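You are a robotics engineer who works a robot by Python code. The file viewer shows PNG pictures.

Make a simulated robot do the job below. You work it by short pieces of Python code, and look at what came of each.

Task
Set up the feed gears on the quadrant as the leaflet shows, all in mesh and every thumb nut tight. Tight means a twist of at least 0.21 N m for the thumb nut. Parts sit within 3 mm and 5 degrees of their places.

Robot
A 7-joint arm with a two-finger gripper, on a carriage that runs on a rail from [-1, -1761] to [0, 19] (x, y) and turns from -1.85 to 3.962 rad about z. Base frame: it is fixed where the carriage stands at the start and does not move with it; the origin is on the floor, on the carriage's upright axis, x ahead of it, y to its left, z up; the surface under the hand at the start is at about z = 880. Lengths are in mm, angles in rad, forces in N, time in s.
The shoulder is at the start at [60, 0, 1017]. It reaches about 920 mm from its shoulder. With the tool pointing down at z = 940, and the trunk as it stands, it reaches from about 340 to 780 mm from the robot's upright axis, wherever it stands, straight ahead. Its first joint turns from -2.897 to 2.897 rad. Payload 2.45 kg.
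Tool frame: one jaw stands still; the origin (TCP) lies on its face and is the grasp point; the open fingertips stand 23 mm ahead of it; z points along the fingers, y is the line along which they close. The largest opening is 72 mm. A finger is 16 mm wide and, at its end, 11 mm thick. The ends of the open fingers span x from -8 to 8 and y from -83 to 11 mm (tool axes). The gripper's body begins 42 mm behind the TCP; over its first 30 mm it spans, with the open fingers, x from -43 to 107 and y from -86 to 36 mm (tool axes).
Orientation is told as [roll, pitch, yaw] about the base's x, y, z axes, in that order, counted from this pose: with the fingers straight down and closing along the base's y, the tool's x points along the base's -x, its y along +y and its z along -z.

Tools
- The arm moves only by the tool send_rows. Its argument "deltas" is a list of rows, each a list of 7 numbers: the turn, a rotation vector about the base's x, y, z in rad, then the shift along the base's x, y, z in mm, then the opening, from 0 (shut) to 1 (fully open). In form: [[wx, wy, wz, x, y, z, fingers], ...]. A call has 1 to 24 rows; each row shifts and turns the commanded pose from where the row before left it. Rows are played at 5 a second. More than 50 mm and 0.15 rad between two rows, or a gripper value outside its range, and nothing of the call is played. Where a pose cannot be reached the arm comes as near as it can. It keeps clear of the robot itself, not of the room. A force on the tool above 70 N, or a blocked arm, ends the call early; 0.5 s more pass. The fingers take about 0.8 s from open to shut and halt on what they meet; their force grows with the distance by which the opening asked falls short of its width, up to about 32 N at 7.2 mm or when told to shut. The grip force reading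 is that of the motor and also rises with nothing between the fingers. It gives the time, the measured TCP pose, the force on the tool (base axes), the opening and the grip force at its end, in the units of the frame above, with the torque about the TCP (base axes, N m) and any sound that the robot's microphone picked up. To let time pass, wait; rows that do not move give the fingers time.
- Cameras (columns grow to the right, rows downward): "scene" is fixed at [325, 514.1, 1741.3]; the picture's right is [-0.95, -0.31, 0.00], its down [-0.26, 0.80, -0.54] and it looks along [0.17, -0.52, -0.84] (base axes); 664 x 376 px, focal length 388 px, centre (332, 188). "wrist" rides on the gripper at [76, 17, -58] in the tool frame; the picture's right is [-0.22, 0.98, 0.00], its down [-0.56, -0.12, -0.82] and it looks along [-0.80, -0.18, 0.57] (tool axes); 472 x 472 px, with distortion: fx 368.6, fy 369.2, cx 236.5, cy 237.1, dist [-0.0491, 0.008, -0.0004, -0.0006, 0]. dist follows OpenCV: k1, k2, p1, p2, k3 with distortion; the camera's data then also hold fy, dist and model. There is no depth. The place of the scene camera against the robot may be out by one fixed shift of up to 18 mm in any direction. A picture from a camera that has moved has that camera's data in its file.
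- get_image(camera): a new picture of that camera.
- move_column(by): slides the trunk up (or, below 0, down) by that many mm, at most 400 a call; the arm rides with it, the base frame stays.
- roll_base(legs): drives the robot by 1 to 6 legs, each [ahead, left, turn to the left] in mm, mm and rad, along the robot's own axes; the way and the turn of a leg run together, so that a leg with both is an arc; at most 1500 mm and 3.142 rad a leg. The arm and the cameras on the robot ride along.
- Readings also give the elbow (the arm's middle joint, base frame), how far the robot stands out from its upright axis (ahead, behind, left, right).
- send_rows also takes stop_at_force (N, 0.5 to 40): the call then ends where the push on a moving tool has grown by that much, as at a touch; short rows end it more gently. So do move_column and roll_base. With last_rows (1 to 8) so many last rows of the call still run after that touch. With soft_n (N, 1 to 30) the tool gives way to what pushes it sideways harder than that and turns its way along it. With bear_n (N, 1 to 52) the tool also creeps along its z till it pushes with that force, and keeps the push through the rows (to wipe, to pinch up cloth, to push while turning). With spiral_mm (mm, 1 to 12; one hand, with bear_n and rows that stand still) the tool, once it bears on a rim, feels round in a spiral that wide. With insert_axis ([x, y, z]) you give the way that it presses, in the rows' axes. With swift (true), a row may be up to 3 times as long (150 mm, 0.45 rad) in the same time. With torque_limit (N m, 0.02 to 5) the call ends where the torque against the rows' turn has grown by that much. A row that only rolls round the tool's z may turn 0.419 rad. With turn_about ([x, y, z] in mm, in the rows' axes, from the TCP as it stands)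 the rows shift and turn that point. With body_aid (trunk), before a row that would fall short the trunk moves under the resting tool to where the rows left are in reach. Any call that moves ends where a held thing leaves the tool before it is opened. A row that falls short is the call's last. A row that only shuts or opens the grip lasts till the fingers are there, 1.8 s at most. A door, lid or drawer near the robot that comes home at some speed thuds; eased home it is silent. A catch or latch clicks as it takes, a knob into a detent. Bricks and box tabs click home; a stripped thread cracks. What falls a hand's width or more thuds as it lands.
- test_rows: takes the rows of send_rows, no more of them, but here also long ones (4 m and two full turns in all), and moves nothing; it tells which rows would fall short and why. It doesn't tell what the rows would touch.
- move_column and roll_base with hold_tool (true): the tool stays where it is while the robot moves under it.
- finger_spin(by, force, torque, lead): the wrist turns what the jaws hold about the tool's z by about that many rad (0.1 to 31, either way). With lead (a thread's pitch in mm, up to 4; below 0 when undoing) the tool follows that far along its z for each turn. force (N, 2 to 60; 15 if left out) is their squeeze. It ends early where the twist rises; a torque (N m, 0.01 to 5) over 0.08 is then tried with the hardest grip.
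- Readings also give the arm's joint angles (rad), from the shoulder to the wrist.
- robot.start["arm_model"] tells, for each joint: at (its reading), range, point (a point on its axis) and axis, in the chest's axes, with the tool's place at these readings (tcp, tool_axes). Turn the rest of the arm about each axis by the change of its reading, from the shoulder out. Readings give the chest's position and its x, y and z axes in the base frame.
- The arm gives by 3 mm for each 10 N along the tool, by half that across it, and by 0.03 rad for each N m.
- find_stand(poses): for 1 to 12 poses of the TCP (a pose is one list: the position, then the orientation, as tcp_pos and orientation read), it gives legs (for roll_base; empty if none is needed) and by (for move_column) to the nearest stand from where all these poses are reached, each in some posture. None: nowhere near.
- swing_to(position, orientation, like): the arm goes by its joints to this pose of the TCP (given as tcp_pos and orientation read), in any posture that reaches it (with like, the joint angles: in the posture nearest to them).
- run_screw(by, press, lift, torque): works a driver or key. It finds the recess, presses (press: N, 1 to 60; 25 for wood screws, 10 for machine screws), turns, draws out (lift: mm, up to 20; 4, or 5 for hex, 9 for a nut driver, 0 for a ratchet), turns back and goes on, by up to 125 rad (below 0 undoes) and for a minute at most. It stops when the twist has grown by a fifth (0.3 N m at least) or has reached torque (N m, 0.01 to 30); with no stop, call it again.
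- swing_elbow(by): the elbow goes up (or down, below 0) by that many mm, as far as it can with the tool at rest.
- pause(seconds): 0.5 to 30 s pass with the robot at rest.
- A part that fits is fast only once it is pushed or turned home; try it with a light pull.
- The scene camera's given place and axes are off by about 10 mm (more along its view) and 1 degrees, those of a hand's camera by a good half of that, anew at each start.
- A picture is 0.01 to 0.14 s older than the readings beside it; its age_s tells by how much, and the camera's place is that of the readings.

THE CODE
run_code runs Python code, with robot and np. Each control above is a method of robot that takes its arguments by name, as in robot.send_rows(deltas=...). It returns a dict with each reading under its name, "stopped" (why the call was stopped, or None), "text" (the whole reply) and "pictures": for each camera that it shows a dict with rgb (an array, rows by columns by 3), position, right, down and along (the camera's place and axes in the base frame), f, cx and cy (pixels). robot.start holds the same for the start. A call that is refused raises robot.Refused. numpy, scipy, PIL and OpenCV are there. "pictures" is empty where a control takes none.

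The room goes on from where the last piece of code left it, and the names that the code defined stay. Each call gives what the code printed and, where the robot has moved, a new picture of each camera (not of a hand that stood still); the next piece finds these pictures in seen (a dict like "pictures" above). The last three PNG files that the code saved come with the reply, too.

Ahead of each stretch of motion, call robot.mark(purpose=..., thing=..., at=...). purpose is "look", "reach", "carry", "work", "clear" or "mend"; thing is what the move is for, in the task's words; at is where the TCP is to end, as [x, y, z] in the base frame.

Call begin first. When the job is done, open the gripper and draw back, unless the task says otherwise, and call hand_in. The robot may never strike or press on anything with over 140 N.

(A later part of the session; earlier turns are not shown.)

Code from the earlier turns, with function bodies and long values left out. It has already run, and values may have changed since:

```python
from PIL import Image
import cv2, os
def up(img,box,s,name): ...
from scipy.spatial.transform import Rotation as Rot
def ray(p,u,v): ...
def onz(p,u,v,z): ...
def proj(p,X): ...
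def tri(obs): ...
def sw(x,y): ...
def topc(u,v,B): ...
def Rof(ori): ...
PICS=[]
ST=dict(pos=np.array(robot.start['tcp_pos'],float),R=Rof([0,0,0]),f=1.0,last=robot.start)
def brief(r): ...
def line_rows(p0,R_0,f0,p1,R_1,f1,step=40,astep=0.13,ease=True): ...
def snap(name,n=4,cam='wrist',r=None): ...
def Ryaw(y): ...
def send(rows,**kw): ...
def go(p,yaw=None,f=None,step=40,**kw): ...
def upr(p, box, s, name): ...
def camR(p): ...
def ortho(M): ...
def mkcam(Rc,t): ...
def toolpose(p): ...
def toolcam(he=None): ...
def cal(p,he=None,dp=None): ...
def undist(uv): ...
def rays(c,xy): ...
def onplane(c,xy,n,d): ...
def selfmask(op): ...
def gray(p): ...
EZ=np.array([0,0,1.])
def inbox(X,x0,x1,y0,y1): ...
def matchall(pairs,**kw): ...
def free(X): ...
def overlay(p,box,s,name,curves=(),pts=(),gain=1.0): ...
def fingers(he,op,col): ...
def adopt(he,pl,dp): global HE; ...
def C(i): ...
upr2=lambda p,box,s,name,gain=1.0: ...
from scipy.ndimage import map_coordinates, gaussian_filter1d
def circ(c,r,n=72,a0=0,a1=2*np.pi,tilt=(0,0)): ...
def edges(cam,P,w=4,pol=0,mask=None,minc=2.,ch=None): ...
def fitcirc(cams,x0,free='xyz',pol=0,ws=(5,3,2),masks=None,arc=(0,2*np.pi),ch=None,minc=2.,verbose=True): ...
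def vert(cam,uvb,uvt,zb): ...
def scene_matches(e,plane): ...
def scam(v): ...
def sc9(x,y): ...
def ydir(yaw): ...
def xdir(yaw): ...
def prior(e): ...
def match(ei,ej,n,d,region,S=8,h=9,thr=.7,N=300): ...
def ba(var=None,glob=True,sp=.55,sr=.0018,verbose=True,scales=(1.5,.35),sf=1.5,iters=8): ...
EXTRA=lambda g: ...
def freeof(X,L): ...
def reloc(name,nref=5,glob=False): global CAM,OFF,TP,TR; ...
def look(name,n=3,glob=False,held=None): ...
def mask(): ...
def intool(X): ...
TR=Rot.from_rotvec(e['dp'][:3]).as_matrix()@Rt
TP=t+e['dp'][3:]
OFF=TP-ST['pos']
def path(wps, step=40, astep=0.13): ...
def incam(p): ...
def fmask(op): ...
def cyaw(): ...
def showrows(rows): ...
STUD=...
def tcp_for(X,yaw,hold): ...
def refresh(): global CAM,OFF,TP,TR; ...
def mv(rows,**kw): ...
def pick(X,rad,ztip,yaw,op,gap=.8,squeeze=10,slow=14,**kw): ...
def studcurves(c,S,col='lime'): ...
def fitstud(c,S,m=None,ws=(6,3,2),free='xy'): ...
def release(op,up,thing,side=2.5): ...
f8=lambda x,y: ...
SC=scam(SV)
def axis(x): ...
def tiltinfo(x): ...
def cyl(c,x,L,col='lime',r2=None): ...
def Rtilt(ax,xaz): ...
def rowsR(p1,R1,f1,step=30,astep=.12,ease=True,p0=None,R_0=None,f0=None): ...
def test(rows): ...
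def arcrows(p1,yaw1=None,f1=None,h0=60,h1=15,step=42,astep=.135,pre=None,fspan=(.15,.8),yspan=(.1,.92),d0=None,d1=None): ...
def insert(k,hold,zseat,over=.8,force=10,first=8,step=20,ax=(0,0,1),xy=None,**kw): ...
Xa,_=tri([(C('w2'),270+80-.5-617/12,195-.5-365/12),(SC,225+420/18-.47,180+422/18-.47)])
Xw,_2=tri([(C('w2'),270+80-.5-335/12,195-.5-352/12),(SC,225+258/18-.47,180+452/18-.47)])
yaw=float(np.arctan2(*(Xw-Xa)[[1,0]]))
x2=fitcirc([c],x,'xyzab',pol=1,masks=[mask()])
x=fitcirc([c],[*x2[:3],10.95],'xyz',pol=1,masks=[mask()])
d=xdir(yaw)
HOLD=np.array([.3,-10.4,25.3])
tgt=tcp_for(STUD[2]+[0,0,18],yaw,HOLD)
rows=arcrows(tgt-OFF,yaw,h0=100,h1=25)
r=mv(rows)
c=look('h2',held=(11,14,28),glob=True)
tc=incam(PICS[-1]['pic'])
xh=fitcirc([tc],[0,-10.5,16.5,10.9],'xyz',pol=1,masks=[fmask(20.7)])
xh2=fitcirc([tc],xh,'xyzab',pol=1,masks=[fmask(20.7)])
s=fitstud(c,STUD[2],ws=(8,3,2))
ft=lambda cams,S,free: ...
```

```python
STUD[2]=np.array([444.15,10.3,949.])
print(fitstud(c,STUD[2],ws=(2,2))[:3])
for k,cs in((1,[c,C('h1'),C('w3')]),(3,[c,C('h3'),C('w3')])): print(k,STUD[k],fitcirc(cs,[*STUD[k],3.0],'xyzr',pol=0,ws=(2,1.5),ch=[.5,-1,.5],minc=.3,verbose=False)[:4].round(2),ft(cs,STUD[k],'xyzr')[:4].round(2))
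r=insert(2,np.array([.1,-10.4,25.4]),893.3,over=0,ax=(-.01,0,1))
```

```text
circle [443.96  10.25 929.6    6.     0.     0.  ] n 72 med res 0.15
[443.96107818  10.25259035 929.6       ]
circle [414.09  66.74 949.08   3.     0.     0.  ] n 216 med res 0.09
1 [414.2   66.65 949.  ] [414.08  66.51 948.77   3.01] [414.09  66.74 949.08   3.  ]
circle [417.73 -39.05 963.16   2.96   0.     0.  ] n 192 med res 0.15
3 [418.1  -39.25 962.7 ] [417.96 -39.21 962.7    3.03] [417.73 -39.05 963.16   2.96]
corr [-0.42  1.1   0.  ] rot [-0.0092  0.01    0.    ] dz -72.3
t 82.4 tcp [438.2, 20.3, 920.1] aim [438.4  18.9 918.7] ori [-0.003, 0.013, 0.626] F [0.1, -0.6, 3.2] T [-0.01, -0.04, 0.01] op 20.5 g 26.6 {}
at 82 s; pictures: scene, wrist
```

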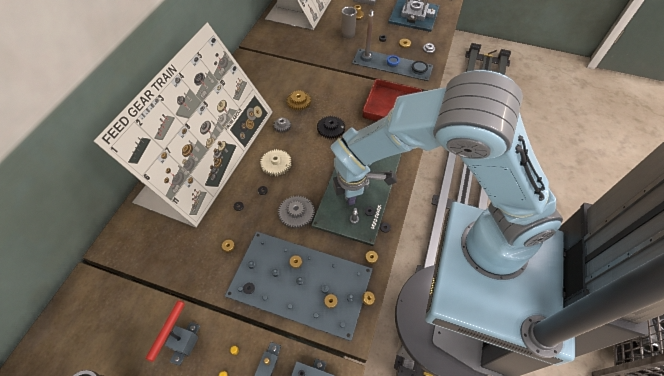

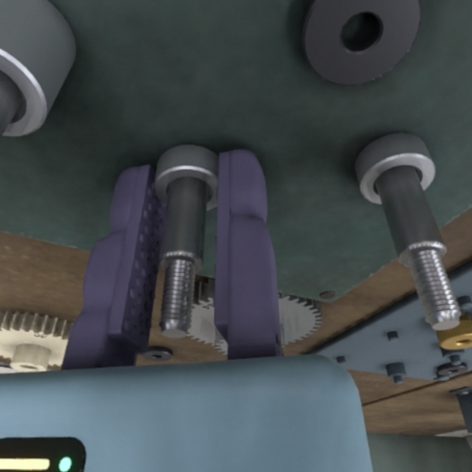

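```python
c=look('seat2',held=(11,-40,28)); print('bottom',TP+TR@[.1,-10.4,25.4])
STUD[1]=np.array([414.1,66.65,949.]);STUD[3]=np.array([417.9,-39.15,963.]);STUD[2]=np.array([444.1,10.3,949.])
def ortho_view(cam,ctr,half=56,res=.2,gain=1.2):
    n=int(2*half/res); a=(np.arange(n)-n/2+.5)*res
    # picture: up = +x base, left = +y base
    Y,Xg=np.meshgrid(-a,-a); P=np.stack([ctr[0]+Xg.ravel(),ctr[1]+Y.ravel(),np.full(n*n,ctr[2])],1)
    uv=proj(cam,P).astype(np.float32)
    im=cv2.remap(cam['rgb'],uv[:,0].reshape(n,n),uv[:,1].reshape(n,n),cv2.INTER_CUBIC)
    return np.clip(im*gain,0,255).astype(np.uint8)
G={'brass':(435,105),'small':(367,203),'black':(565,210),'cream':(342,353),'grey':(423,552)}
GP={}
for k,q in G.items(): GP[k]=onz(SC,*sw(*q),907); print(k,GP[k].round(1))
def best_views(X,n=3):
    out=[]
    for i,e in enumerate(PICS):
        cc=C(i); d=X-cc['position']; 
        if d@cc['along']<30 or abs(d@cc['right'])>.66*(d@cc['along']) or abs(d@cc['down'])>.66*(d@cc['along']): continue
        uv=proj(cc,circ(X-[0,0,8],25,12)).round().astype(int)
        if uv.min()<0 or uv.max()>471: continue
        if (e.get('mask',selfmask(e['op']))[uv[:,1],uv[:,0]]>0).mean()<.9: continue
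        out.append((round(float(np.linalg.norm(d)**1.5/(-d[2])**.5)),e['name']))
    return sorted(out)[:n]
for k in G: print(k,best_views(GP[k],5))
ims=[]
for k,v in(('small','leaf'),('brass','start'),('black','h4'),('cream','start'),('grey','w2'),('black','start')):
    ims.append(ortho_view(C(v),[*GP[k][:2],892],res=.28,gain=2.2 if k=='black' else 1.1))
Image.fromarray(np.vstack([np.hstack(ims[:3]),np.hstack(ims[3:])])).save('a.png')
```

```text
seat2 tcp [438.78  19.37 919.23] -prior [ 0.58 -1.3  -0.18] sd [0.05 0.05 0.06] -cmd [-1.12 -3.59  1.83]
  matches 241 inl 0.79 med 0.5
  tilt vs cmd [-0.0006 -0.0027  0.0002]
bottom [444.58775678  10.62421923 893.87073663]
brass [ 694.4 -278.1  907. ]
small [ 704.4 -169.   907. ]
black [ 567.2 -209.8  907. ]
cream [667.8 -38.  907. ]
grey [559.3  88.3 907. ]
brass [(1055, 'w2'), (1235, 'w3'), (1613, 'spc'), (1908, 'spc_grip')]
small [(433, 'leaf'), (543, 'start'), (845, 'w2'), (993, 'w3')]
black [(361, 'h4'), (395, 'seat4'), (407, 'start'), (470, 'h3'), (578, 'seat3')]
cream [(692, 'w3'), (901, 'spb')]
grey [(370, 'w2'), (390, 'w3')]
at 82 s; pictures: a.png
```

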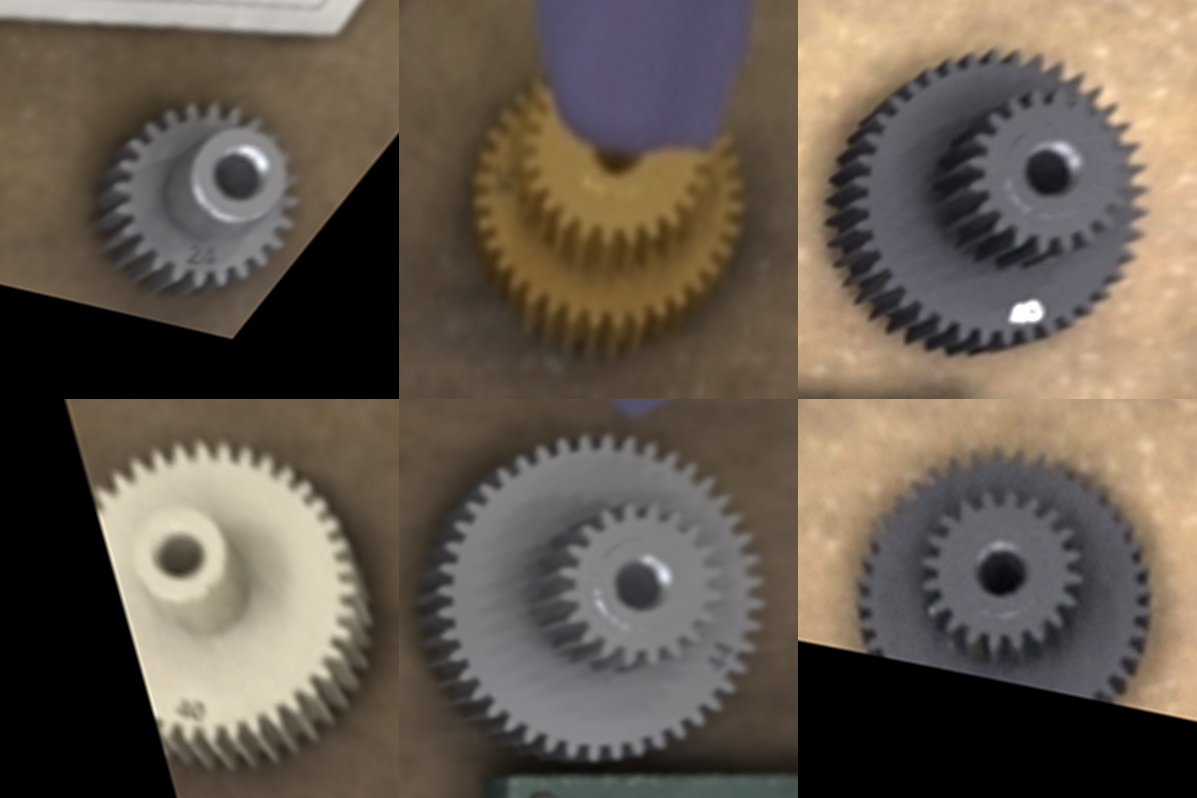

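```python
release(34,62,'short spacer')
X,_=tri([(C('start'),471-284/2,471-663/2),(SC,*sw(367,203)),(C('w2'),471-563/2,471-360/2),(C('w3'),471-98/2,471-299/2)]); print(X,_)
yaw=0.3
tgt=X+[0,0,46]+ydir(yaw)*16
robot.mark(purpose='reach',thing='small grey gear',at=(X+[0,0,11]+ydir(yaw)*13).tolist())
rows=arcrows(tgt-OFF,yaw,36/72,h0=75,h1=55); showrows(rows); assert test(rows)
r=mv(rows)
c=look('g1')
x=fitcirc([c],[*X,12],'xyr',pol=1,masks=[mask()],ws=(8,4,2)); x2=fitcirc([c,C('leaf'),C('w2')],x,'xyzr',pol=1,masks=[mask(),None,None],ws=(3,2))
overlay(c,(90,20,290,220),5,'a.png',[(proj(c,circ(x2[:3],x2[3])),'lime'),(proj(c,circ([*x2[:2],891.5],26)),'lime')],gain=1.2)
```

```text
t 84.2 tcp [439.0, 22.7, 980.6] aim [437.3  21.4 981.2] ori [-0.005, 0.011, 0.624] F [0.0, 0.0, -0.8] T [-0.02, 0.02, 0.02] op 34.2 g 0.1 {}
[ 705.35225397 -172.18634682  903.88321574] [0.19, 0.74, 0.55, 0.26]
[[444.0, 17.0, 1000.0], [473.0, -3.0, 1015.0], [505.0, -24.0, 1019.0], [536.0, -46.0, 1018.0], [568.0, -67.0, 1014.0], [599.0, -88.0, 1008.0], [630.0, -109.0, 1000.0], [660.0, -129.0, 988.0], [688.0, -149.0, 971.0], [700.0, -156.0, 955.0], [701.0, -157.0, 950.0]]
every row is in reach
t 86.8 tcp [699.7, -155.9, 951.7] aim [ 700.6 -156.9  949.9] ori [-0.002, 0.003, 0.297] F [0.2, -0.5, 0.5] T [-0.01, 0.0, -0.01] op 35.8 g 0.1 {}
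  g1 tcp [ 700.59 -155.95  952.09] -prior [ 0.38 -0.18 -0.08] sd [0.16 0.13 0.2 ] -cmd [-1.15 -2.64  4.04]
  matches 93 inl 0.98 med 0.15
  tilt vs cmd [-0.0017  0.0028 -0.0012]
circle [ 706.92 -171.5   903.88   12.67    0.      0.  ] n 71 med res 0.1
circle [ 705.86 -171.37  905.14   12.53    0.      0.  ] n 215 med res 0.19
at 87 s; pictures: scene, wrist, a.png
```

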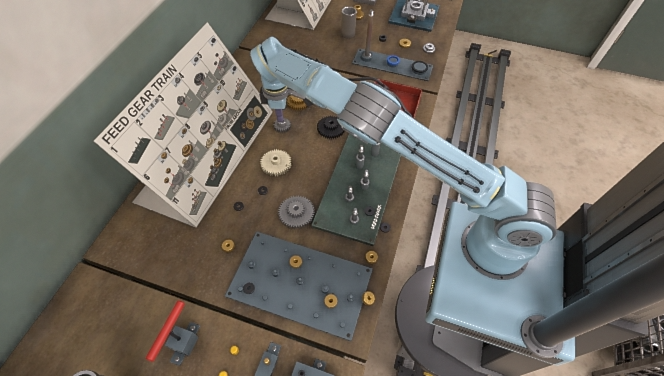

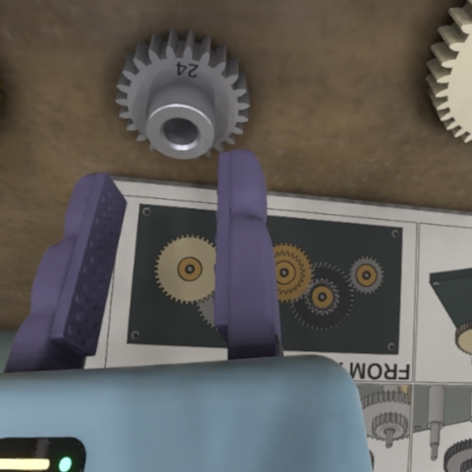

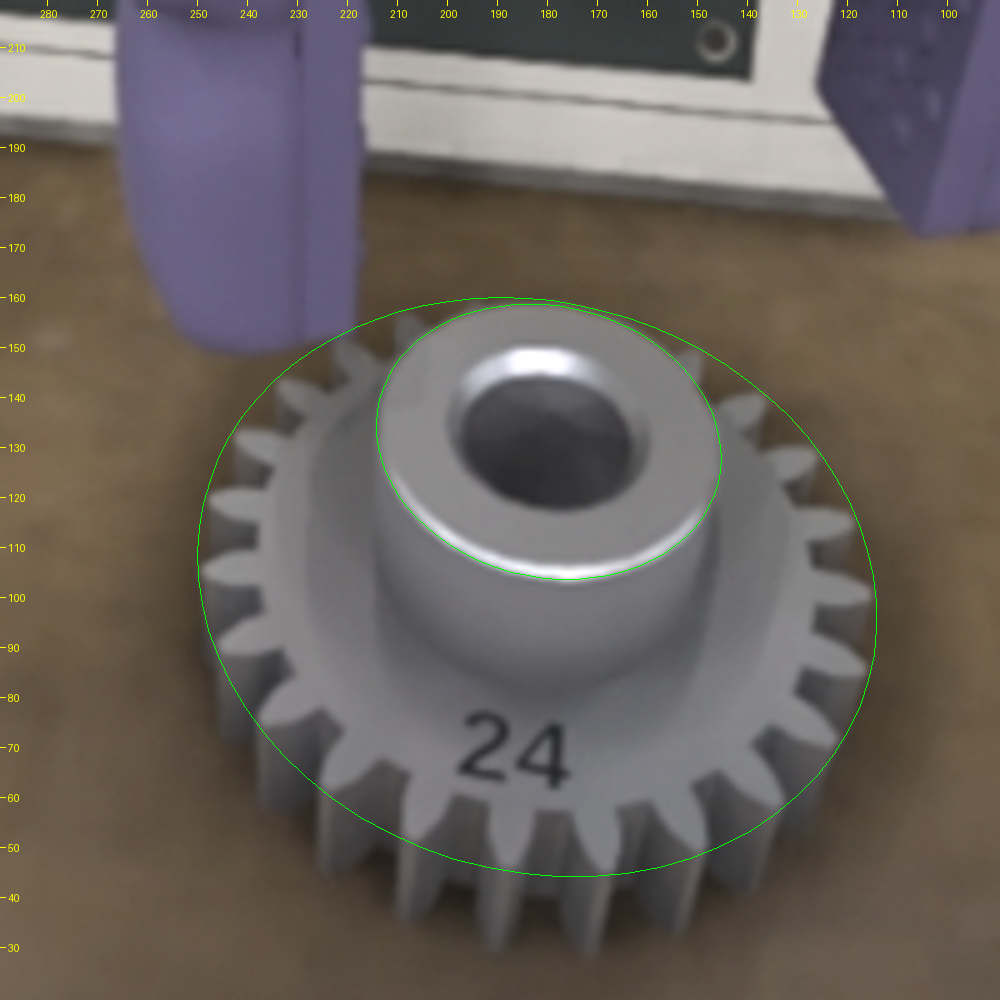

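```python
r=pick(x2,12.8,895.8,yaw,34,slow=12)
assert 22<r['opening']<27
w=r['opening']+1.3
HOLD=np.array([0,-w/2+.5,13+26])
tgt=tcp_for(STUD[1]+[0,0,22],yaw,HOLD)
robot.mark(purpose='carry',thing='small grey gear',at=tcp_for([*STUD[1][:2],901.3],yaw,HOLD).tolist())
rows=arcrows(tgt-OFF,yaw,h0=170,h1=40); showrows(rows); assert test(rows)
P=ST['pos']+OFF+np.cumsum(np.array(rows)[:,3:6],0)+Ryaw(yaw)@HOLD
for k,S in STUD.items():
    d=np.hypot(*(P[:,:2]-S[:2]).T); near=d<55
    if near.any(): print('stud',k,'clear',(P[near,2]-S[2]).min().round())
r=mv(rows)
c=look('g1h',held=(27,10,40))
tc=incam(PICS[-1]['pic'])
xh=fitcirc([tc],[0,-12.3,13,12.55],'xyz',pol=1,masks=[fmask(r['opening'])],ws=(7,3,2))
overlay(c,(80,0,300,250),4,'a.png',studcurves(c,STUD[1])+[(proj(tc,circ(xh[:3],xh[3])),'red'),(proj(tc,circ(xh[:3]+[0,0,14],26)),'red')],gain=1.2)
```

```text
t 88.1 tcp [701.3, -159.3, 916.5] aim [ 701.8 -158.4  918.8] ori [0.001, -0.002, 0.299] F [-0.7, 0.7, -0.6] T [0.01, -0.01, 0.01] op 33.6 g 0.0 {}
t 88.6 tcp [701.1, -159.6, 916.5] aim [ 701.8 -158.4  918.8] ori [0.001, -0.002, 0.299] F [-0.1, 0.1, -0.6] T [0.01, 0.01, 0.0] op 24.5 g 27.7 {}
[[700.0, -157.0, 940.0], [688.0, -147.0, 976.0], [665.0, -129.0, 1003.0], [638.0, -107.0, 1021.0], [609.0, -83.0, 1033.0], [579.0, -58.0, 1040.0], [548.0, -33.0, 1044.0], [517.0, -8.0, 1044.0], [487.0, 17.0, 1042.0], [456.0, 41.0, 1037.0], [427.0, 65.0, 1026.0], [412.0, 77.0, 1015.0], [410.0, 78.0, 1010.0]]
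every row is in reach
stud 1 clear 22.0
stud 2 clear 38.0
t 91.6 tcp [410.1, 78.5, 1007.4] aim [ 410.4   78.5 1010. ] ori [0.001, -0.001, 0.299] F [-0.2, -0.1, -1.7] T [0.03, 0.03, 0.03] op 24.5 g 27.9 {}
  g1h tcp [ 410.07   77.67 1007.94] -prior [ 0.36 -0.61  0.41] sd [0.07 0.09 0.09] -cmd [-1.51 -3.47  1.98]
  matches 402 inl 0.77 med 0.4
  tilt vs cmd [ 0.0014 -0.0018 -0.002 ]
circle [  0.11 -12.12  12.13  12.55   0.     0.  ] n 44 med res 0.1
at 92 s; pictures: scene, wrist, a.png
```

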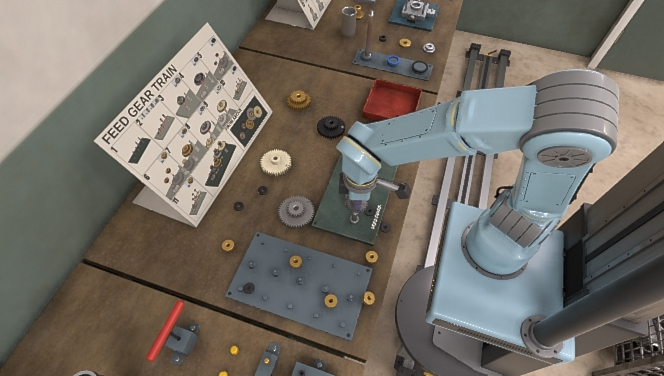

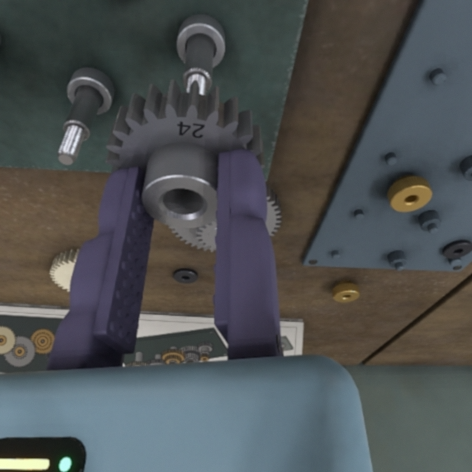

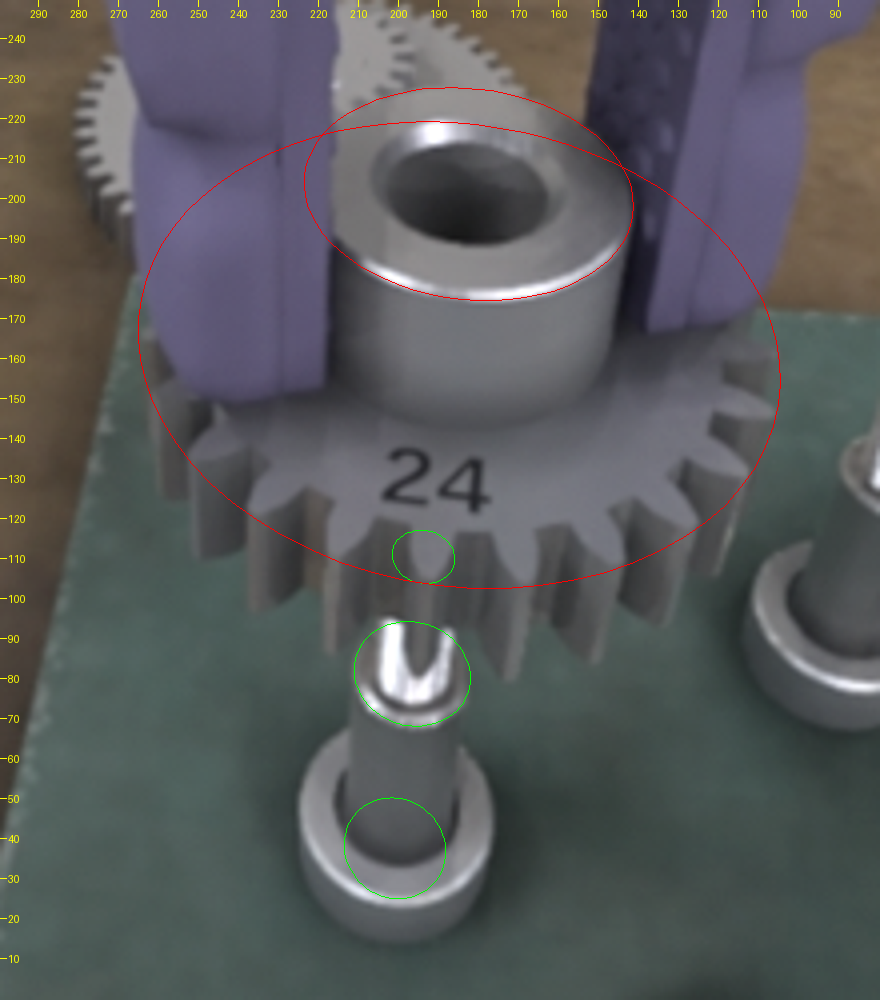

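```python
fitcirc([c],[*STUD[1][:2],902,10.9],'z',pol=1,arc=(np.pi-1.3,np.pi+1.9)); fitcirc([c],[*STUD[2][:2],902,10.9],'z',pol=1,arc=(np.pi-1.3,np.pi+1.3))
r=insert(1,np.array([.1,-12.1,37.8]),903.0,over=.3)
```

```text
circle [414.1   66.65 901.83  10.9    0.     0.  ] n 72 med res 0.23
circle [444.1   10.3  902.17  10.9    0.     0.  ] n 72 med res 0.08
corr [0.57 0.58 0.  ] rot [-0.0014  0.0018  0.    ] dz -67.4
t 94.8 tcp [408.9, 78.3, 941.0] aim [410.6  78.2 940.5] ori [0.001, -0.002, 0.301] F [-0.3, 0.5, 0.4] T [-0.01, -0.02, 0.0] op 24.5 g 26.7 {}
at 95 s; pictures: scene, wrist
```

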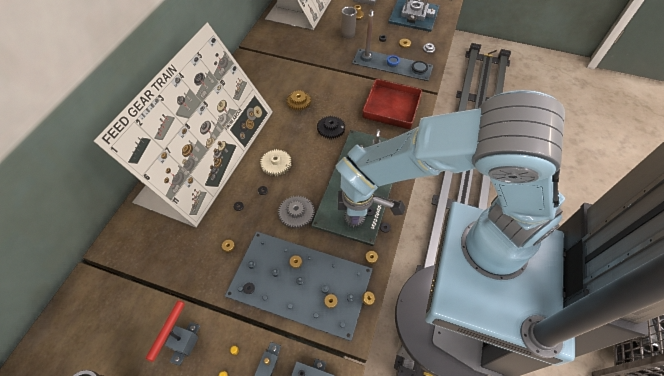

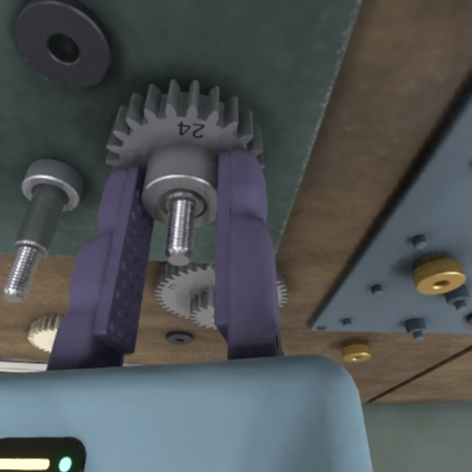

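```python
c=look('g1s',held=(27,-20,40))
def tooth_outline(N,m=2.,back=.25,nf=5):
    rp=m*N/2; rb=rp*np.cos(np.radians(20)); ra=rp+m; inv=lambda a:np.tan(a)-a
    rs=np.linspace(rp-1.4,ra-.35,nf)
    half=lambda r:(np.pi*m/2-back)/(2*rp)+inv(np.radians(20))-inv(np.arccos(np.minimum(rb/r,1)))
    P=[];T=[]
    for k in range(N):
        a0=2*np.pi*k/N
        for sg in(-1,1):
            for r_ in rs:
                p=lambda r:r*np.array([np.cos(a0+sg*half(r)),np.sin(a0+sg*half(r))])
                P.append(p(r_)); t=(p(r_+.05)-p(r_-.05))*(-sg); T.append(t/np.linalg.norm(t))
        P.append(ra*np.array([np.cos(a0),np.sin(a0)]));T.append([-np.sin(a0),np.cos(a0)])
        a1=a0+np.pi/N; P.append((rp-2.5)*np.array([np.cos(a1),np.sin(a1)]));T.append([-np.sin(a1),np.cos(a1)])
    return np.array(P),np.array(T)
TO={N:tooth_outline(N) for N in(20,24,36,40,44)}
def gearpts(N,x):
    P,T=TO[N]; cs,sn=np.cos(x[3]),np.sin(x[3]); M=np.array([[cs,sn],[-sn,cs]]); z=np.zeros((len(P),1))
    P3,T3=np.c_[P@M,z],np.c_[T@M,z]
    if len(x)>4: Q=Rot.from_rotvec([x[4],x[5],0]); P3,T3=Q.apply(P3),Q.apply(T3)
    return P3+x[:3],T3
def gearscore(cam,N,x,G,m=None,sel=None):
    P,T=gearpts(N,x); uv=proj(cam,P); t=proj(cam,P+T*.1)-uv; t/=np.linalg.norm(t,axis=1)[:,None]
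    g=np.stack([map_coordinates(G[k],[uv[:,1],uv[:,0]],order=1) for k in(0,1)],1)
    s=np.sqrt(np.abs(g[:,0]*t[:,1]-g[:,1]*t[:,0])+1e-4)-.5*np.sqrt(np.abs(np.sum(g*t,1))+1e-4)
    return s if sel is None else s[sel].mean()
from scipy.ndimage import gaussian_filter
from scipy.optimize import minimize
def fitgear(cam,N,x0,free='xyp',m=None,hide=None,sig=.8,scan=True,selfn=None,verbose=True):
    g=np.log(cam['rgb'].astype(float).mean(2)+12); G=[gaussian_filter(g,sig,order=(0,1)),gaussian_filter(g,sig,order=(1,0))]
    x=np.r_[np.array(x0,float),0,0,0][:6]; P,_=gearpts(N,x); uv=proj(cam,P)
    def getsel(x):
        P,_=gearpts(N,x); uv=proj(cam,P); sel=(uv>3).all(1)&(uv<468).all(1); iu=np.clip(uv.round().astype(int),0,471)
        if m is not None: sel&=cv2.erode(m,np.ones((5,5),np.uint8))[iu[:,1],iu[:,0]]>0
        if hide is not None:
            hm=np.zeros((472,472),np.uint8); cv2.fillPoly(hm,[cv2.convexHull(proj(cam,np.r_[circ(hide[0],hide[1]),circ(x[:3],hide[1])]).astype(np.int32))],1); sel&=hm[iu[:,1],iu[:,0]]==0
        if selfn is not None: sel&=selfn(P)
        return sel
    if scan:
        ph=np.arange(24)/24*2*np.pi/N; sc=[]
        for p_ in ph:
            y=x.copy();y[3]=p_; sc.append(gearscore(cam,N,y,G,sel=getsel(y)))
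        x[3]=ph[int(np.argmax(sc))]
    sel=getsel(x); fi=['xyzpab'.index(k) for k in free]; scl=np.array([1,1,1,1/N,.03,.03])[fi]
    def f(v):
        y=x.copy();y[fi]+=v*scl; return -gearscore(cam,N,y,G,sel=sel)
    n=len(fi); s=minimize(f,np.zeros(n),method='Nelder-Mead',options=dict(initial_simplex=np.r_[np.zeros((1,n)),np.eye(n)*.5],xatol=.005,fatol=1e-6,maxfev=1500))
    x[fi]+=s.x*scl; x[3]%=2*np.pi/N
    if verbose: print('gear',N,x.round(3),'phase/pitch %.3f'%(x[3]*N/2/np.pi),'score %.3f'%-s.fun,'n',sel.sum(),('scan %.3f..%.3f'%(min(sc),max(sc)) if scan else ''))
    return x
def gearcurves(cam,N,x,col='lime'):
    P,T=gearpts(N,x); a,b=proj(cam,P-T*.3),proj(cam,P+T*.3); return [([p,q],col) for p,q in zip(a,b)]
hub=TP+TR@[.1,-12.1,12.1]; print(hub)
g1=fitgear(c,24,[*STUD[1][:2],hub[2]-13.6],'xyzp',m=selfmask(24.5),hide=(hub,13.5))
g1t=fitgear(C('g1'),24,[705.9,-171.4,891.5],'xyzp',m=selfmask(36),hide=([705.9,-171.4,905.1],13.5))
overlay(c,(80,50,300,250),4,'a.png',gearcurves(c,24,g1))
release(38,52,'small grey gear')
X=GP['black'].copy(); gb=fitgear(C('h4'),20,[566.5,-211.5,905.2],'xyp'); gb=fitgear(C('seat4'),20,gb,'xyp'); gbb=fitgear(C('h4'),40,[*gb[:2],891.4],'xyp',hide=(gb[:3],23))
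yaw=0.3
X=gb[:3]; tgt=X+[0,0,46]+ydir(yaw)*26
robot.mark(purpose='reach',thing='black gear',at=(X+[0,0,13]+ydir(yaw)*23).tolist())
rows=arcrows(tgt-OFF,yaw,54/72,h0=80,h1=90); showrows(rows)
def clearance(rows,pts_tool,reach=25):
    p,R=ST['pos']+OFF,ST['R']; out={}
    for row in rows:
        for a in(.25,.25,.25,.25):
            p=p+a*np.array(row[3:6]); R=Rot.from_rotvec(a*np.array(row[:3])).as_matrix()@R
            for q in pts_tool:
                w=p+R@np.array(q,float)
                for k,S in STUD.items():
                    if np.hypot(*(w-S)[:2])<reach: out[k]=min(out.get(k,999),round(w[2]-S[2]))
    print('clearance over studs',out); return min(out.values()) if out else 999
assert clearance(rows,[[0,6,23],[0,-20,23],[0,-45,23],[0,-60,23],[95,17,-42]])>8
assert test(rows)
r=mv(rows)
c=look('g2')
gb=fitgear(c,20,gb,'xyzp',m=mask()); gbb=fitgear(c,40,[*gb[:2],gb[2]-14],'xyzp',m=mask(),hide=(gb[:3],23))
overlay(c,(30,0,300,230),4,'b.png',gearcurves(c,20,gb)+gearcurves(c,40,gbb,'red'),gain=1.8)
```

```text
g1s tcp [410.58  77.97 940.9 ] -prior [ 0.84 -0.26 -0.03] sd [0.05 0.06 0.08] -cmd [-1.58 -3.75  2.38]
  matches 359 inl 0.76 med 0.38
  tilt vs cmd [ 0.0029 -0.0042  0.0006]
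[414.09575239  66.39713754 928.79390564]
gear 24 [414.82   66.308 914.164   0.177   0.      0.   ] phase/pitch 0.677 score 0.329 n 95 scan 0.072..0.309
gear 24 [ 706.867 -171.502  890.1      0.175    0.       0.   ] phase/pitch 0.670 score 0.353 n 219 scan 0.063..0.338
t 96.5 tcp [409.6, 80.4, 993.3] aim [409.8  80.4 992.9] ori [0.001, -0.002, 0.299] F [-0.7, -0.3, 0.0] T [-0.02, -0.01, 0.03] op 38.2 g 0.0 {}
gear 20 [ 568.293 -211.795  905.2      0.201    0.       0.   ] phase/pitch 0.641 score 0.245 n 240 scan 0.095..0.181
gear 20 [ 568.417 -211.758  905.2      0.206    0.       0.   ] phase/pitch 0.656 score 0.249 n 240 scan 0.115..0.245
gear 40 [ 568.177 -211.317  891.4      0.048    0.       0.   ] phase/pitch 0.306 score 0.269 n 450 scan 0.097..0.255
[[414.0, 74.0, 1012.0], [430.0, 44.0, 1031.0], [449.0, 11.0, 1038.0], [468.0, -23.0, 1038.0], [487.0, -57.0, 1035.0], [506.0, -90.0, 1029.0], [525.0, -123.0, 1018.0], [542.0, -154.0, 1002.0], [556.0, -179.0, 977.0], [561.0, -187.0, 957.0], [561.0, -187.0, 951.0]]
clearance over studs {1: 26, 2: 26, 5: 57}
every row is in reach
t 99.2 tcp [561.4, -185.2, 950.3] aim [ 560.7 -186.9  951.2] ori [0.005, -0.003, 0.303] F [-0.5, 0.4, 0.5] T [0.0, 0.0, 0.01] op 53.8 g 0.1 {}
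  g2 tcp [ 560.47 -185.82  951.33] -prior [-0.8  -0.31  0.62] sd [0.05 0.09 0.13] -cmd [-1.83 -2.65  2.51]
  matches 362 inl 0.97 med 0.15
  tilt vs cmd [ 0.0065 -0.0023  0.0029]
gear 20 [ 569.423 -211.733  903.997    0.204    0.       0.   ] phase/pitch 0.650 score 0.288 n 240 scan 0.060..0.263
gear 40 [ 569.259 -211.707  889.986    0.047    0.       0.   ] phase/pitch 0.300 score 0.289 n 411 scan 0.066..0.282
at 99 s; pictures: scene, wrist, a.png, b.png
```

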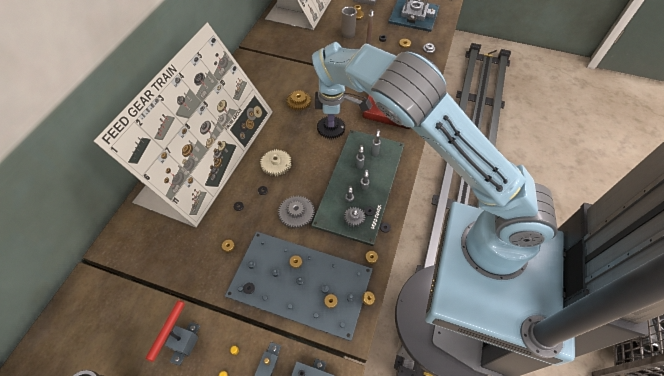

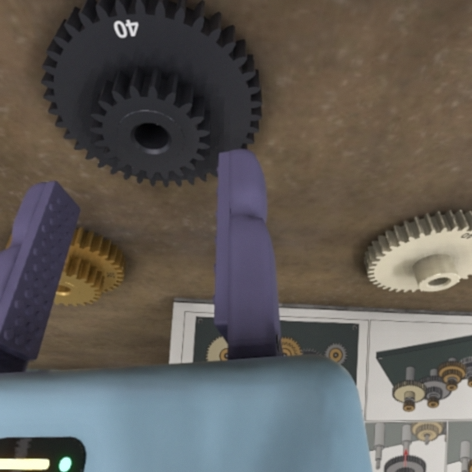

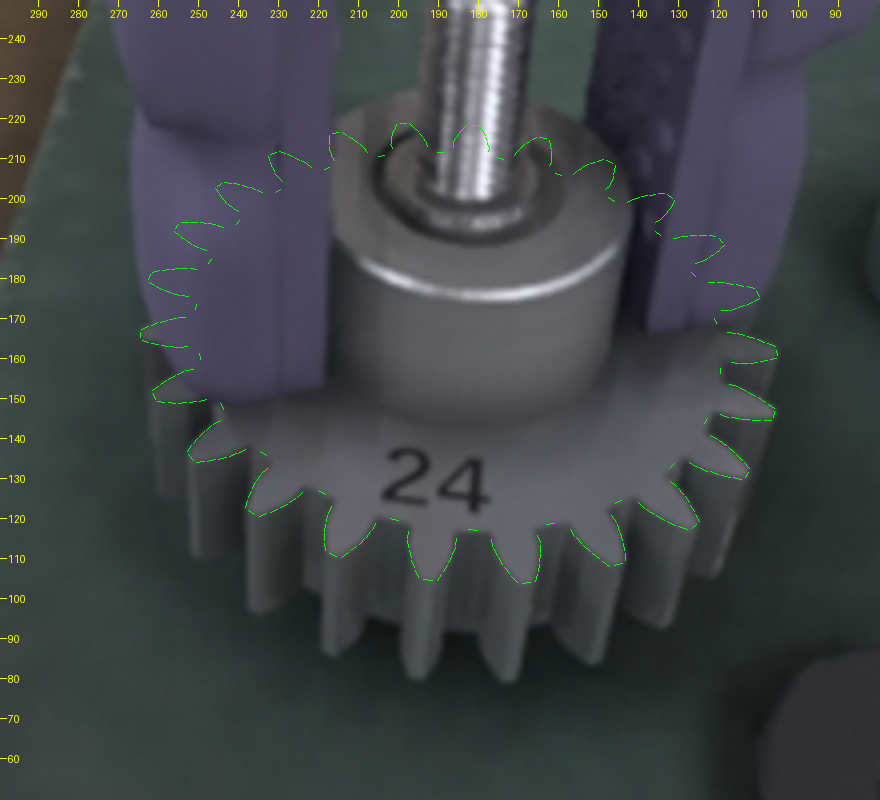

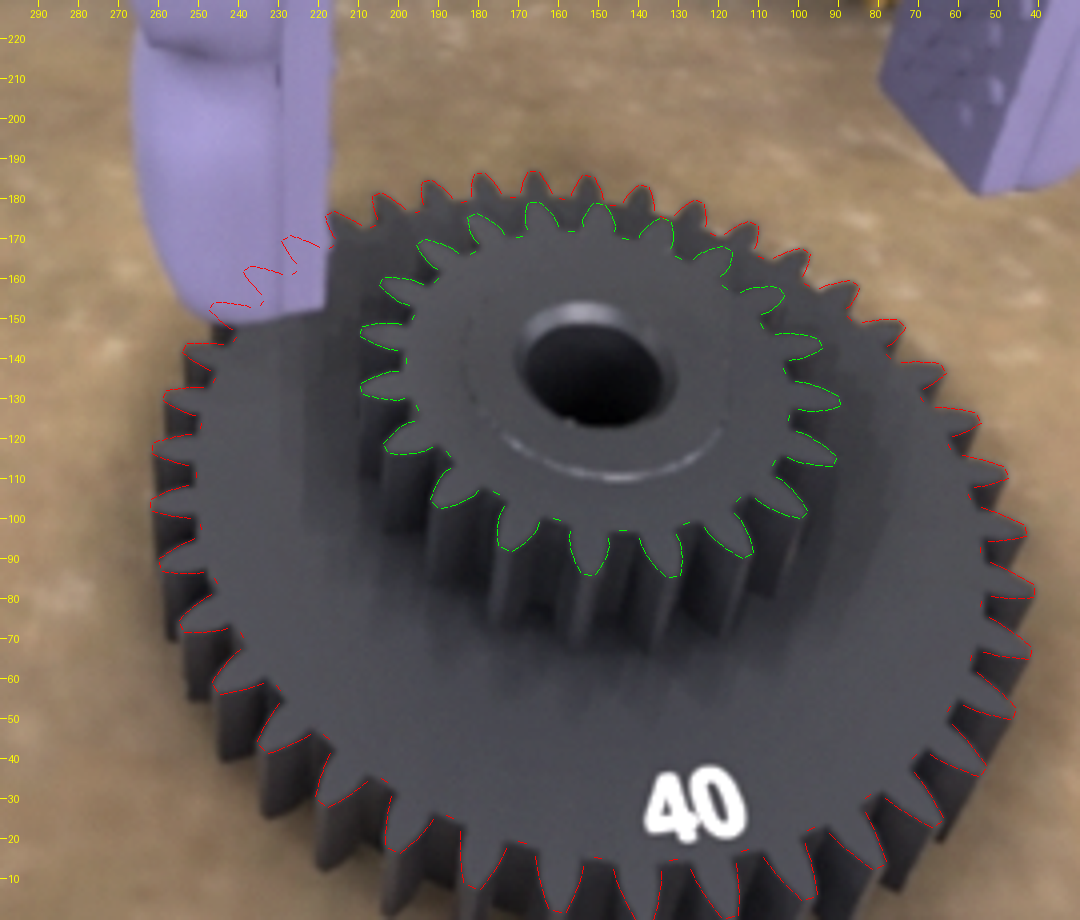

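```python
def wrap(a,p): return (a+p/2)%p-p/2
def mesh_phase(kn,Nn,phn,k,N):
    th=np.arctan2(*(STUD[k]-STUD[kn])[[1,0]]); u1=(th-phn)*Nn/(2*np.pi)
    return (th+np.pi-(.5-u1)*2*np.pi/N)%(2*np.pi/N)
gb=fitgear(c,20,[*gb[:2],904.7,gb[3]],'xyp',m=mask(),scan=False)
yaw=0.3+wrap(gb[3]+np.pi/20-.3,np.pi/10); print(yaw)
r=pick(gb,21.9,895.8,yaw,52,slow=12)
assert 41<r['opening']<45
ph=mesh_phase(1,24,g1[3],2,40); yaw2=yaw+wrap(ph-gbb[3],np.pi/20); print('phase wanted',ph,'yaw',yaw2)
yaw=yaw2
HOLD=np.array([0,-21.3,13+25.5])
tgt=tcp_for(STUD[2]+[0,0,28],yaw,HOLD)
robot.mark(purpose='carry',thing='black gear',at=tcp_for([*STUD[2][:2],903],yaw,HOLD).tolist())
rows=arcrows(tgt-OFF,yaw,h0=230,h1=50); showrows(rows); assert test(rows)
assert clearance(rows,[HOLD],reach=52)>10
r=mv(rows)
c=look('g2h',held=(43,10,40))
tc=incam(PICS[-1]['pic'])
def heldgear(c,Np,Nb,op,rp,z0=13):
    top=TP+TR@[0,-op/2,z0]
    a=fitgear(c,Np,top,'xyp',m=selfmask(op)); a=fitgear(c,Np,a,'xyzp',m=selfmask(op),scan=False)
    b=fitgear(c,Nb,[*a[:2],a[2]-14],'xyp',m=selfmask(op),hide=(a[:3],rp+1)); b=fitgear(c,Nb,b,'xyzp',m=selfmask(op),hide=(a[:3],rp+1),scan=False)
    print('in tool',intool(a[:3]).round(2),intool(b[:3]).round(2)); return a,b
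a,b=heldgear(c,20,40,r['opening'],22)
g1n=fitgear(c,24,[*STUD[1][:2],914.7],'xyp',m=mask(),hide=([*STUD[1][:2],929],13.5))
overlay(c,(0,0,400,280),3,'a.png',gearcurves(c,20,a)+gearcurves(c,40,b,'red')+gearcurves(c,24,g1n,'cyan')+studcurves(c,STUD[2]),gain=1.5)
```

```text
gear 20 [ 568.83  -211.634  904.7      0.205    0.       0.   ] phase/pitch 0.652 score 0.285 n 240 
0.36183467636899747
t 100.4 tcp [562.4, -190.6, 919.4] aim [ 560.8 -190.4  918.8] ori [0.005, -0.004, 0.36] F [0.0, -0.5, 0.2] T [0.02, -0.02, 0.03] op 52.4 g 0.1 {}
t 101.2 tcp [562.7, -190.6, 919.3] aim [ 560.8 -190.4  918.8] ori [0.006, -0.004, 0.359] F [0.8, -0.8, 0.6] T [-0.03, -0.06, 0.0] op 42.6 g 29.9 {}
phase wanted 0.12663354762960144 yaw 0.2842512391951897
[[560.0, -190.0, 941.0], [557.0, -184.0, 980.0], [550.0, -170.0, 1017.0], [537.0, -147.0, 1047.0], [519.0, -116.0, 1065.0], [500.0, -81.0, 1072.0], [481.0, -46.0, 1069.0], [462.0, -13.0, 1058.0], [445.0, 18.0, 1039.0], [439.0, 30.0, 1021.0], [438.0, 31.0, 1016.0]]
every row is in reach
clearance over studs {4: 54, 2: 28, 3: 33}
t 103.8 tcp [438.0, 29.2, 1016.3] aim [ 438.1   30.7 1015.5] ori [0.006, -0.003, 0.288] F [0.5, -0.2, -5.8] T [0.14, 0.04, 0.01] op 42.6 g 29.9 {}
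  g2h tcp [ 438.03   29.02 1016.44] -prior [ 0.09 -0.7   0.57] sd [0.09 0.13 0.19] -cmd [-1.93 -4.38  3.45]
  matches 335 inl 0.77 med 0.32
  tilt vs cmd [ 0.0062 -0.0006  0.0043]
gear 20 [ 442.273    8.316 1003.313    0.138    0.       0.   ] phase/pitch 0.440 score 0.273 n 120 scan 0.083..0.127
gear 20 [ 443.677    8.039 1001.975    0.133    0.       0.   ] phase/pitch 0.424 score 0.297 n 118 
gear 40 [443.436   8.039 987.975   0.133   0.      0.   ] phase/pitch 0.845 score 0.294 n 263 scan 0.067..0.276
gear 40 [443.433   8.038 987.979   0.133   0.      0.   ] phase/pitch 0.844 score 0.294 n 263 
in tool [  0.59 -21.8   14.33] [  0.85 -21.81  28.33]
gear 24 [414.11   66.747 914.7     0.174   0.      0.   ] phase/pitch 0.664 score 0.399 n 134 scan 0.037..0.396
at 104 s; pictures: scene, wrist, a.png
```

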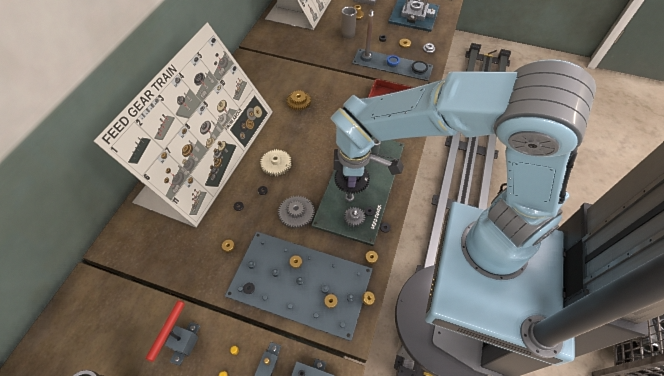

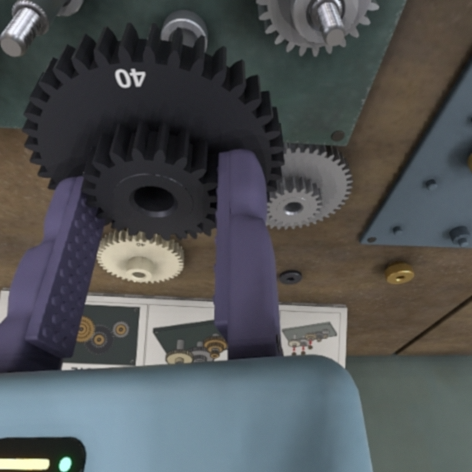

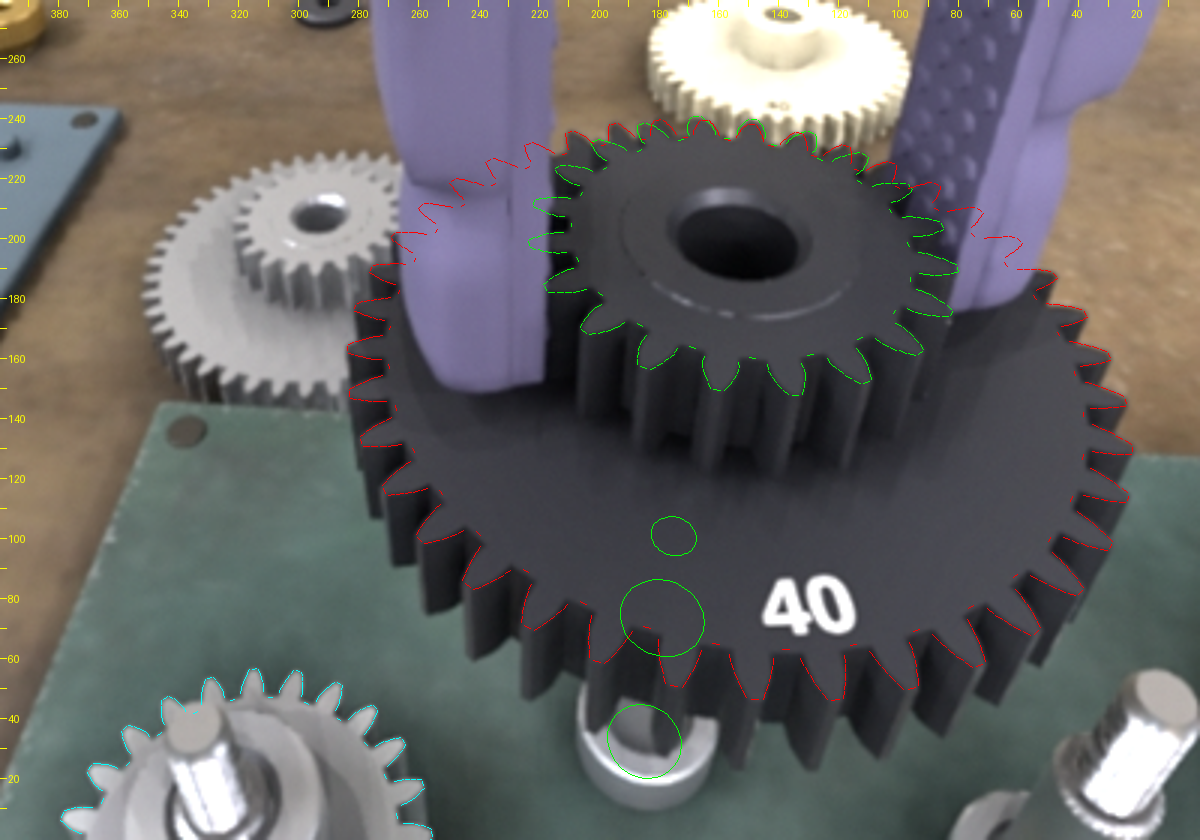

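```python
def insert(k,hold,zseat,over=.8,force=10,first=8,step=20,ax=(0,0,1),xy=None,dyaw=0,**kw):
    a=TR@(np.array(ax,float)/np.linalg.norm(ax)); w=np.cross(a,-EZ)+[0,0,dyaw]; dR=Rot.from_rotvec(w).as_matrix()
    part=TP+dR@TR@hold; xy=STUD[k][:2] if xy is None else np.array(xy)
    d=np.r_[xy-part[:2],0]; dz=zseat-over-part[2]; print('corr',d.round(2),'rot',w.round(4),'dz',round(dz,1))
    rows=[[*w,*(d-[0,0,first]),ST['f']]]; n=max(1,int(np.ceil((-dz-first)/step)))
    rows+=[[0,0,0,0,0,(dz+first)/n,ST['f']]]*n
    return mv(rows,stop_at_force=force,**kw)
ph=mesh_phase(1,24,g1n[3],2,40); dy=wrap(ph-b[3],np.pi/20); print(ph,dy)
HOLD=np.array([1.0,-21.6,39.1])
r=insert(2,HOLD,902.5,over=.3,dyaw=dy,first=14)
c=look('g2s',held=(43,-20,40)); print('bottom',TP+TR@HOLD)
```

```text
0.12859943933945095 -0.00402848928297414
corr [0.97 2.3  0.  ] rot [-0.0062  0.0006 -0.004 ] dz -75.1
STOPPED: stopped in row 5: the force on the tool changed by as much as was asked; the commanded pose now lies on the row's line, as far along as the tool got
t 107.6 tcp [440.1, 31.8, 942.4] aim [440.1  31.8 942.4] ori [-0.006, -0.001, 0.281] F [-0.4, -1.1, -5.9] T [0.08, 0.02, -0.02] op 42.6 g 29.7 {}
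  g2s tcp [439.96  31.61 942.44] -prior [-0.17 -0.58  0.3 ] sd [0.12 0.11 0.13] -cmd [-2.08 -4.57  3.49]
  matches 214 inl 0.72 med 0.4
  tilt vs cmd [ 0.0023 -0.0026 -0.0006]
bottom [445.03427027  10.41770077 903.434679  ]
at 108 s; pictures: scene, wrist
```

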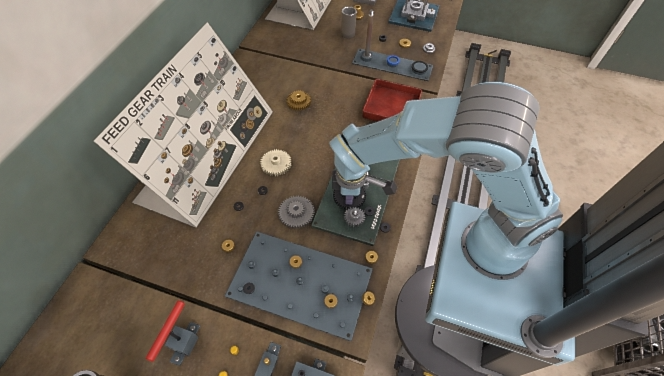

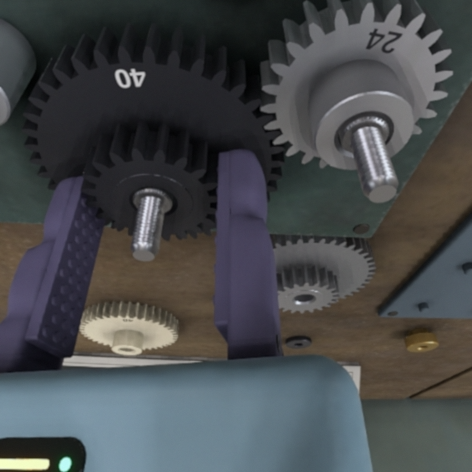

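```python
wd=fitcirc([C('g1s'),C('seat2'),C('h1')],[386,26,898,12],'xyzr',pol=0,ws=(8,4,2),masks=[None,None,[e for e in PICS if e['name']=='h1'][0]['mask']],ch=[.5,-1,.5],minc=.5)
wdi=fitcirc([C('g1s'),C('seat2'),C('h1')],[*wd[:3],4.5],'xyzr',pol=-1,ws=(4,2))
we=fitcirc([C('h1'),C('w3'),C('spc')],[335,55,884,wd[3]],'xyz',pol=0,ws=(6,3,2),ch=[-1,0,1],minc=.5)
wei=fitcirc([C('h1'),C('w3'),C('spc')],[*we[:3],wdi[3]],'xyz',pol=-1,ws=(3,2))
cc=C('g1s'); overlay(cc,(5,0,125,100),8,'a.png',[(proj(cc,circ(wd[:3],wd[3])),'lime'),(proj(cc,circ(wdi[:3],wdi[3])),'red'),(proj(cc,circ([*wd[:2],893.3],wd[3])),'cyan')],gain=1.8)
cc=C('h1'); overlay(cc,(20,55,120,135),9,'b.png',[(proj(cc,circ(we[:3],we[3])),'lime'),(proj(cc,circ(wei[:3],wei[3])),'red'),(proj(cc,circ([*we[:2],879.4],we[3])),'cyan')],gain=1.4)
print('quad edge',onz(cc,83,85,893.3),onz(cc,62,42,893.3))
def fingerroom(W,yw,op,obs,rad=12,sx=0):
    t=np.array([W[0],W[1],0])+ydir(yw)*(rad+.8)+xdir(yw)*sx; out=[]
    for (y0,y1) in((0,12),(-op-12,-op)):
        xs,ys=np.meshgrid(np.linspace(-8,8,9),np.linspace(y0,y1,7)); P=t+xs.reshape(-1,1)*xdir(yw)+ys.reshape(-1,1)*ydir(yw)
        out.append(round(min(np.hypot(P[:,0]-o[0],P[:,1]-o[1]).min()-o[2] for o in obs),1))
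    return out
obs=[(*STUD[1][:2],26),(*STUD[2][:2],42),(*STUD[3][:2],11)]
for yw in(0,.1,.2,.3,.4): print(yw,fingerroom(wd,yw,29,obs),fingerroom(wd,yw,29,obs,sx=2))
for yw in(0,.2):
    t=np.array([*we[:2],903.5])+ydir(yw)*12.8-OFF
    test([[0,0,0,0,0,60,.5],[0,0,yw-cyaw(),*(t-ST['pos']-[0,0,60]),.5]])
```

```text
circle [386.27  28.02 896.32  11.6    0.     0.  ] n 90 med res 0.95
circle [384.64  30.34 897.67   4.26   0.     0.  ] n 192 med res 0.21
circle [335.81  55.73 885.2   11.6    0.     0.  ] n 166 med res 0.46
circle [336.16  54.85 884.16   4.26   0.     0.  ] n 216 med res 0.17
quad edge [356.3626826   62.65425343 893.3       ] [357.92252551  83.54984914 893.3       ]
0 [np.float64(-1.8), np.float64(7.8)] [np.float64(-0.2), np.float64(9.8)]
0.1 [np.float64(-0.1), np.float64(5.8)] [np.float64(1.8), np.float64(7.8)]
0.2 [np.float64(2.0), np.float64(3.2)] [np.float64(3.9), np.float64(5.2)]
0.3 [np.float64(4.2), np.float64(0.4)] [np.float64(6.2), np.float64(2.4)]
0.4 [np.float64(6.7), np.float64(-2.2)] [np.float64(8.7), np.float64(-0.3)]
every row is in reach
would fall short: row 2 (row 2: joint 4 at its end (1 is at the shoulder); short by 5.0 mm and 0.0 rad; the last pose is in reach with the trunk moved by -50.0 mm; with body_aid the robot looks for a place from which the rows are in reach)
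at 108 s; pictures: scene, wrist, a.png, b.png
```

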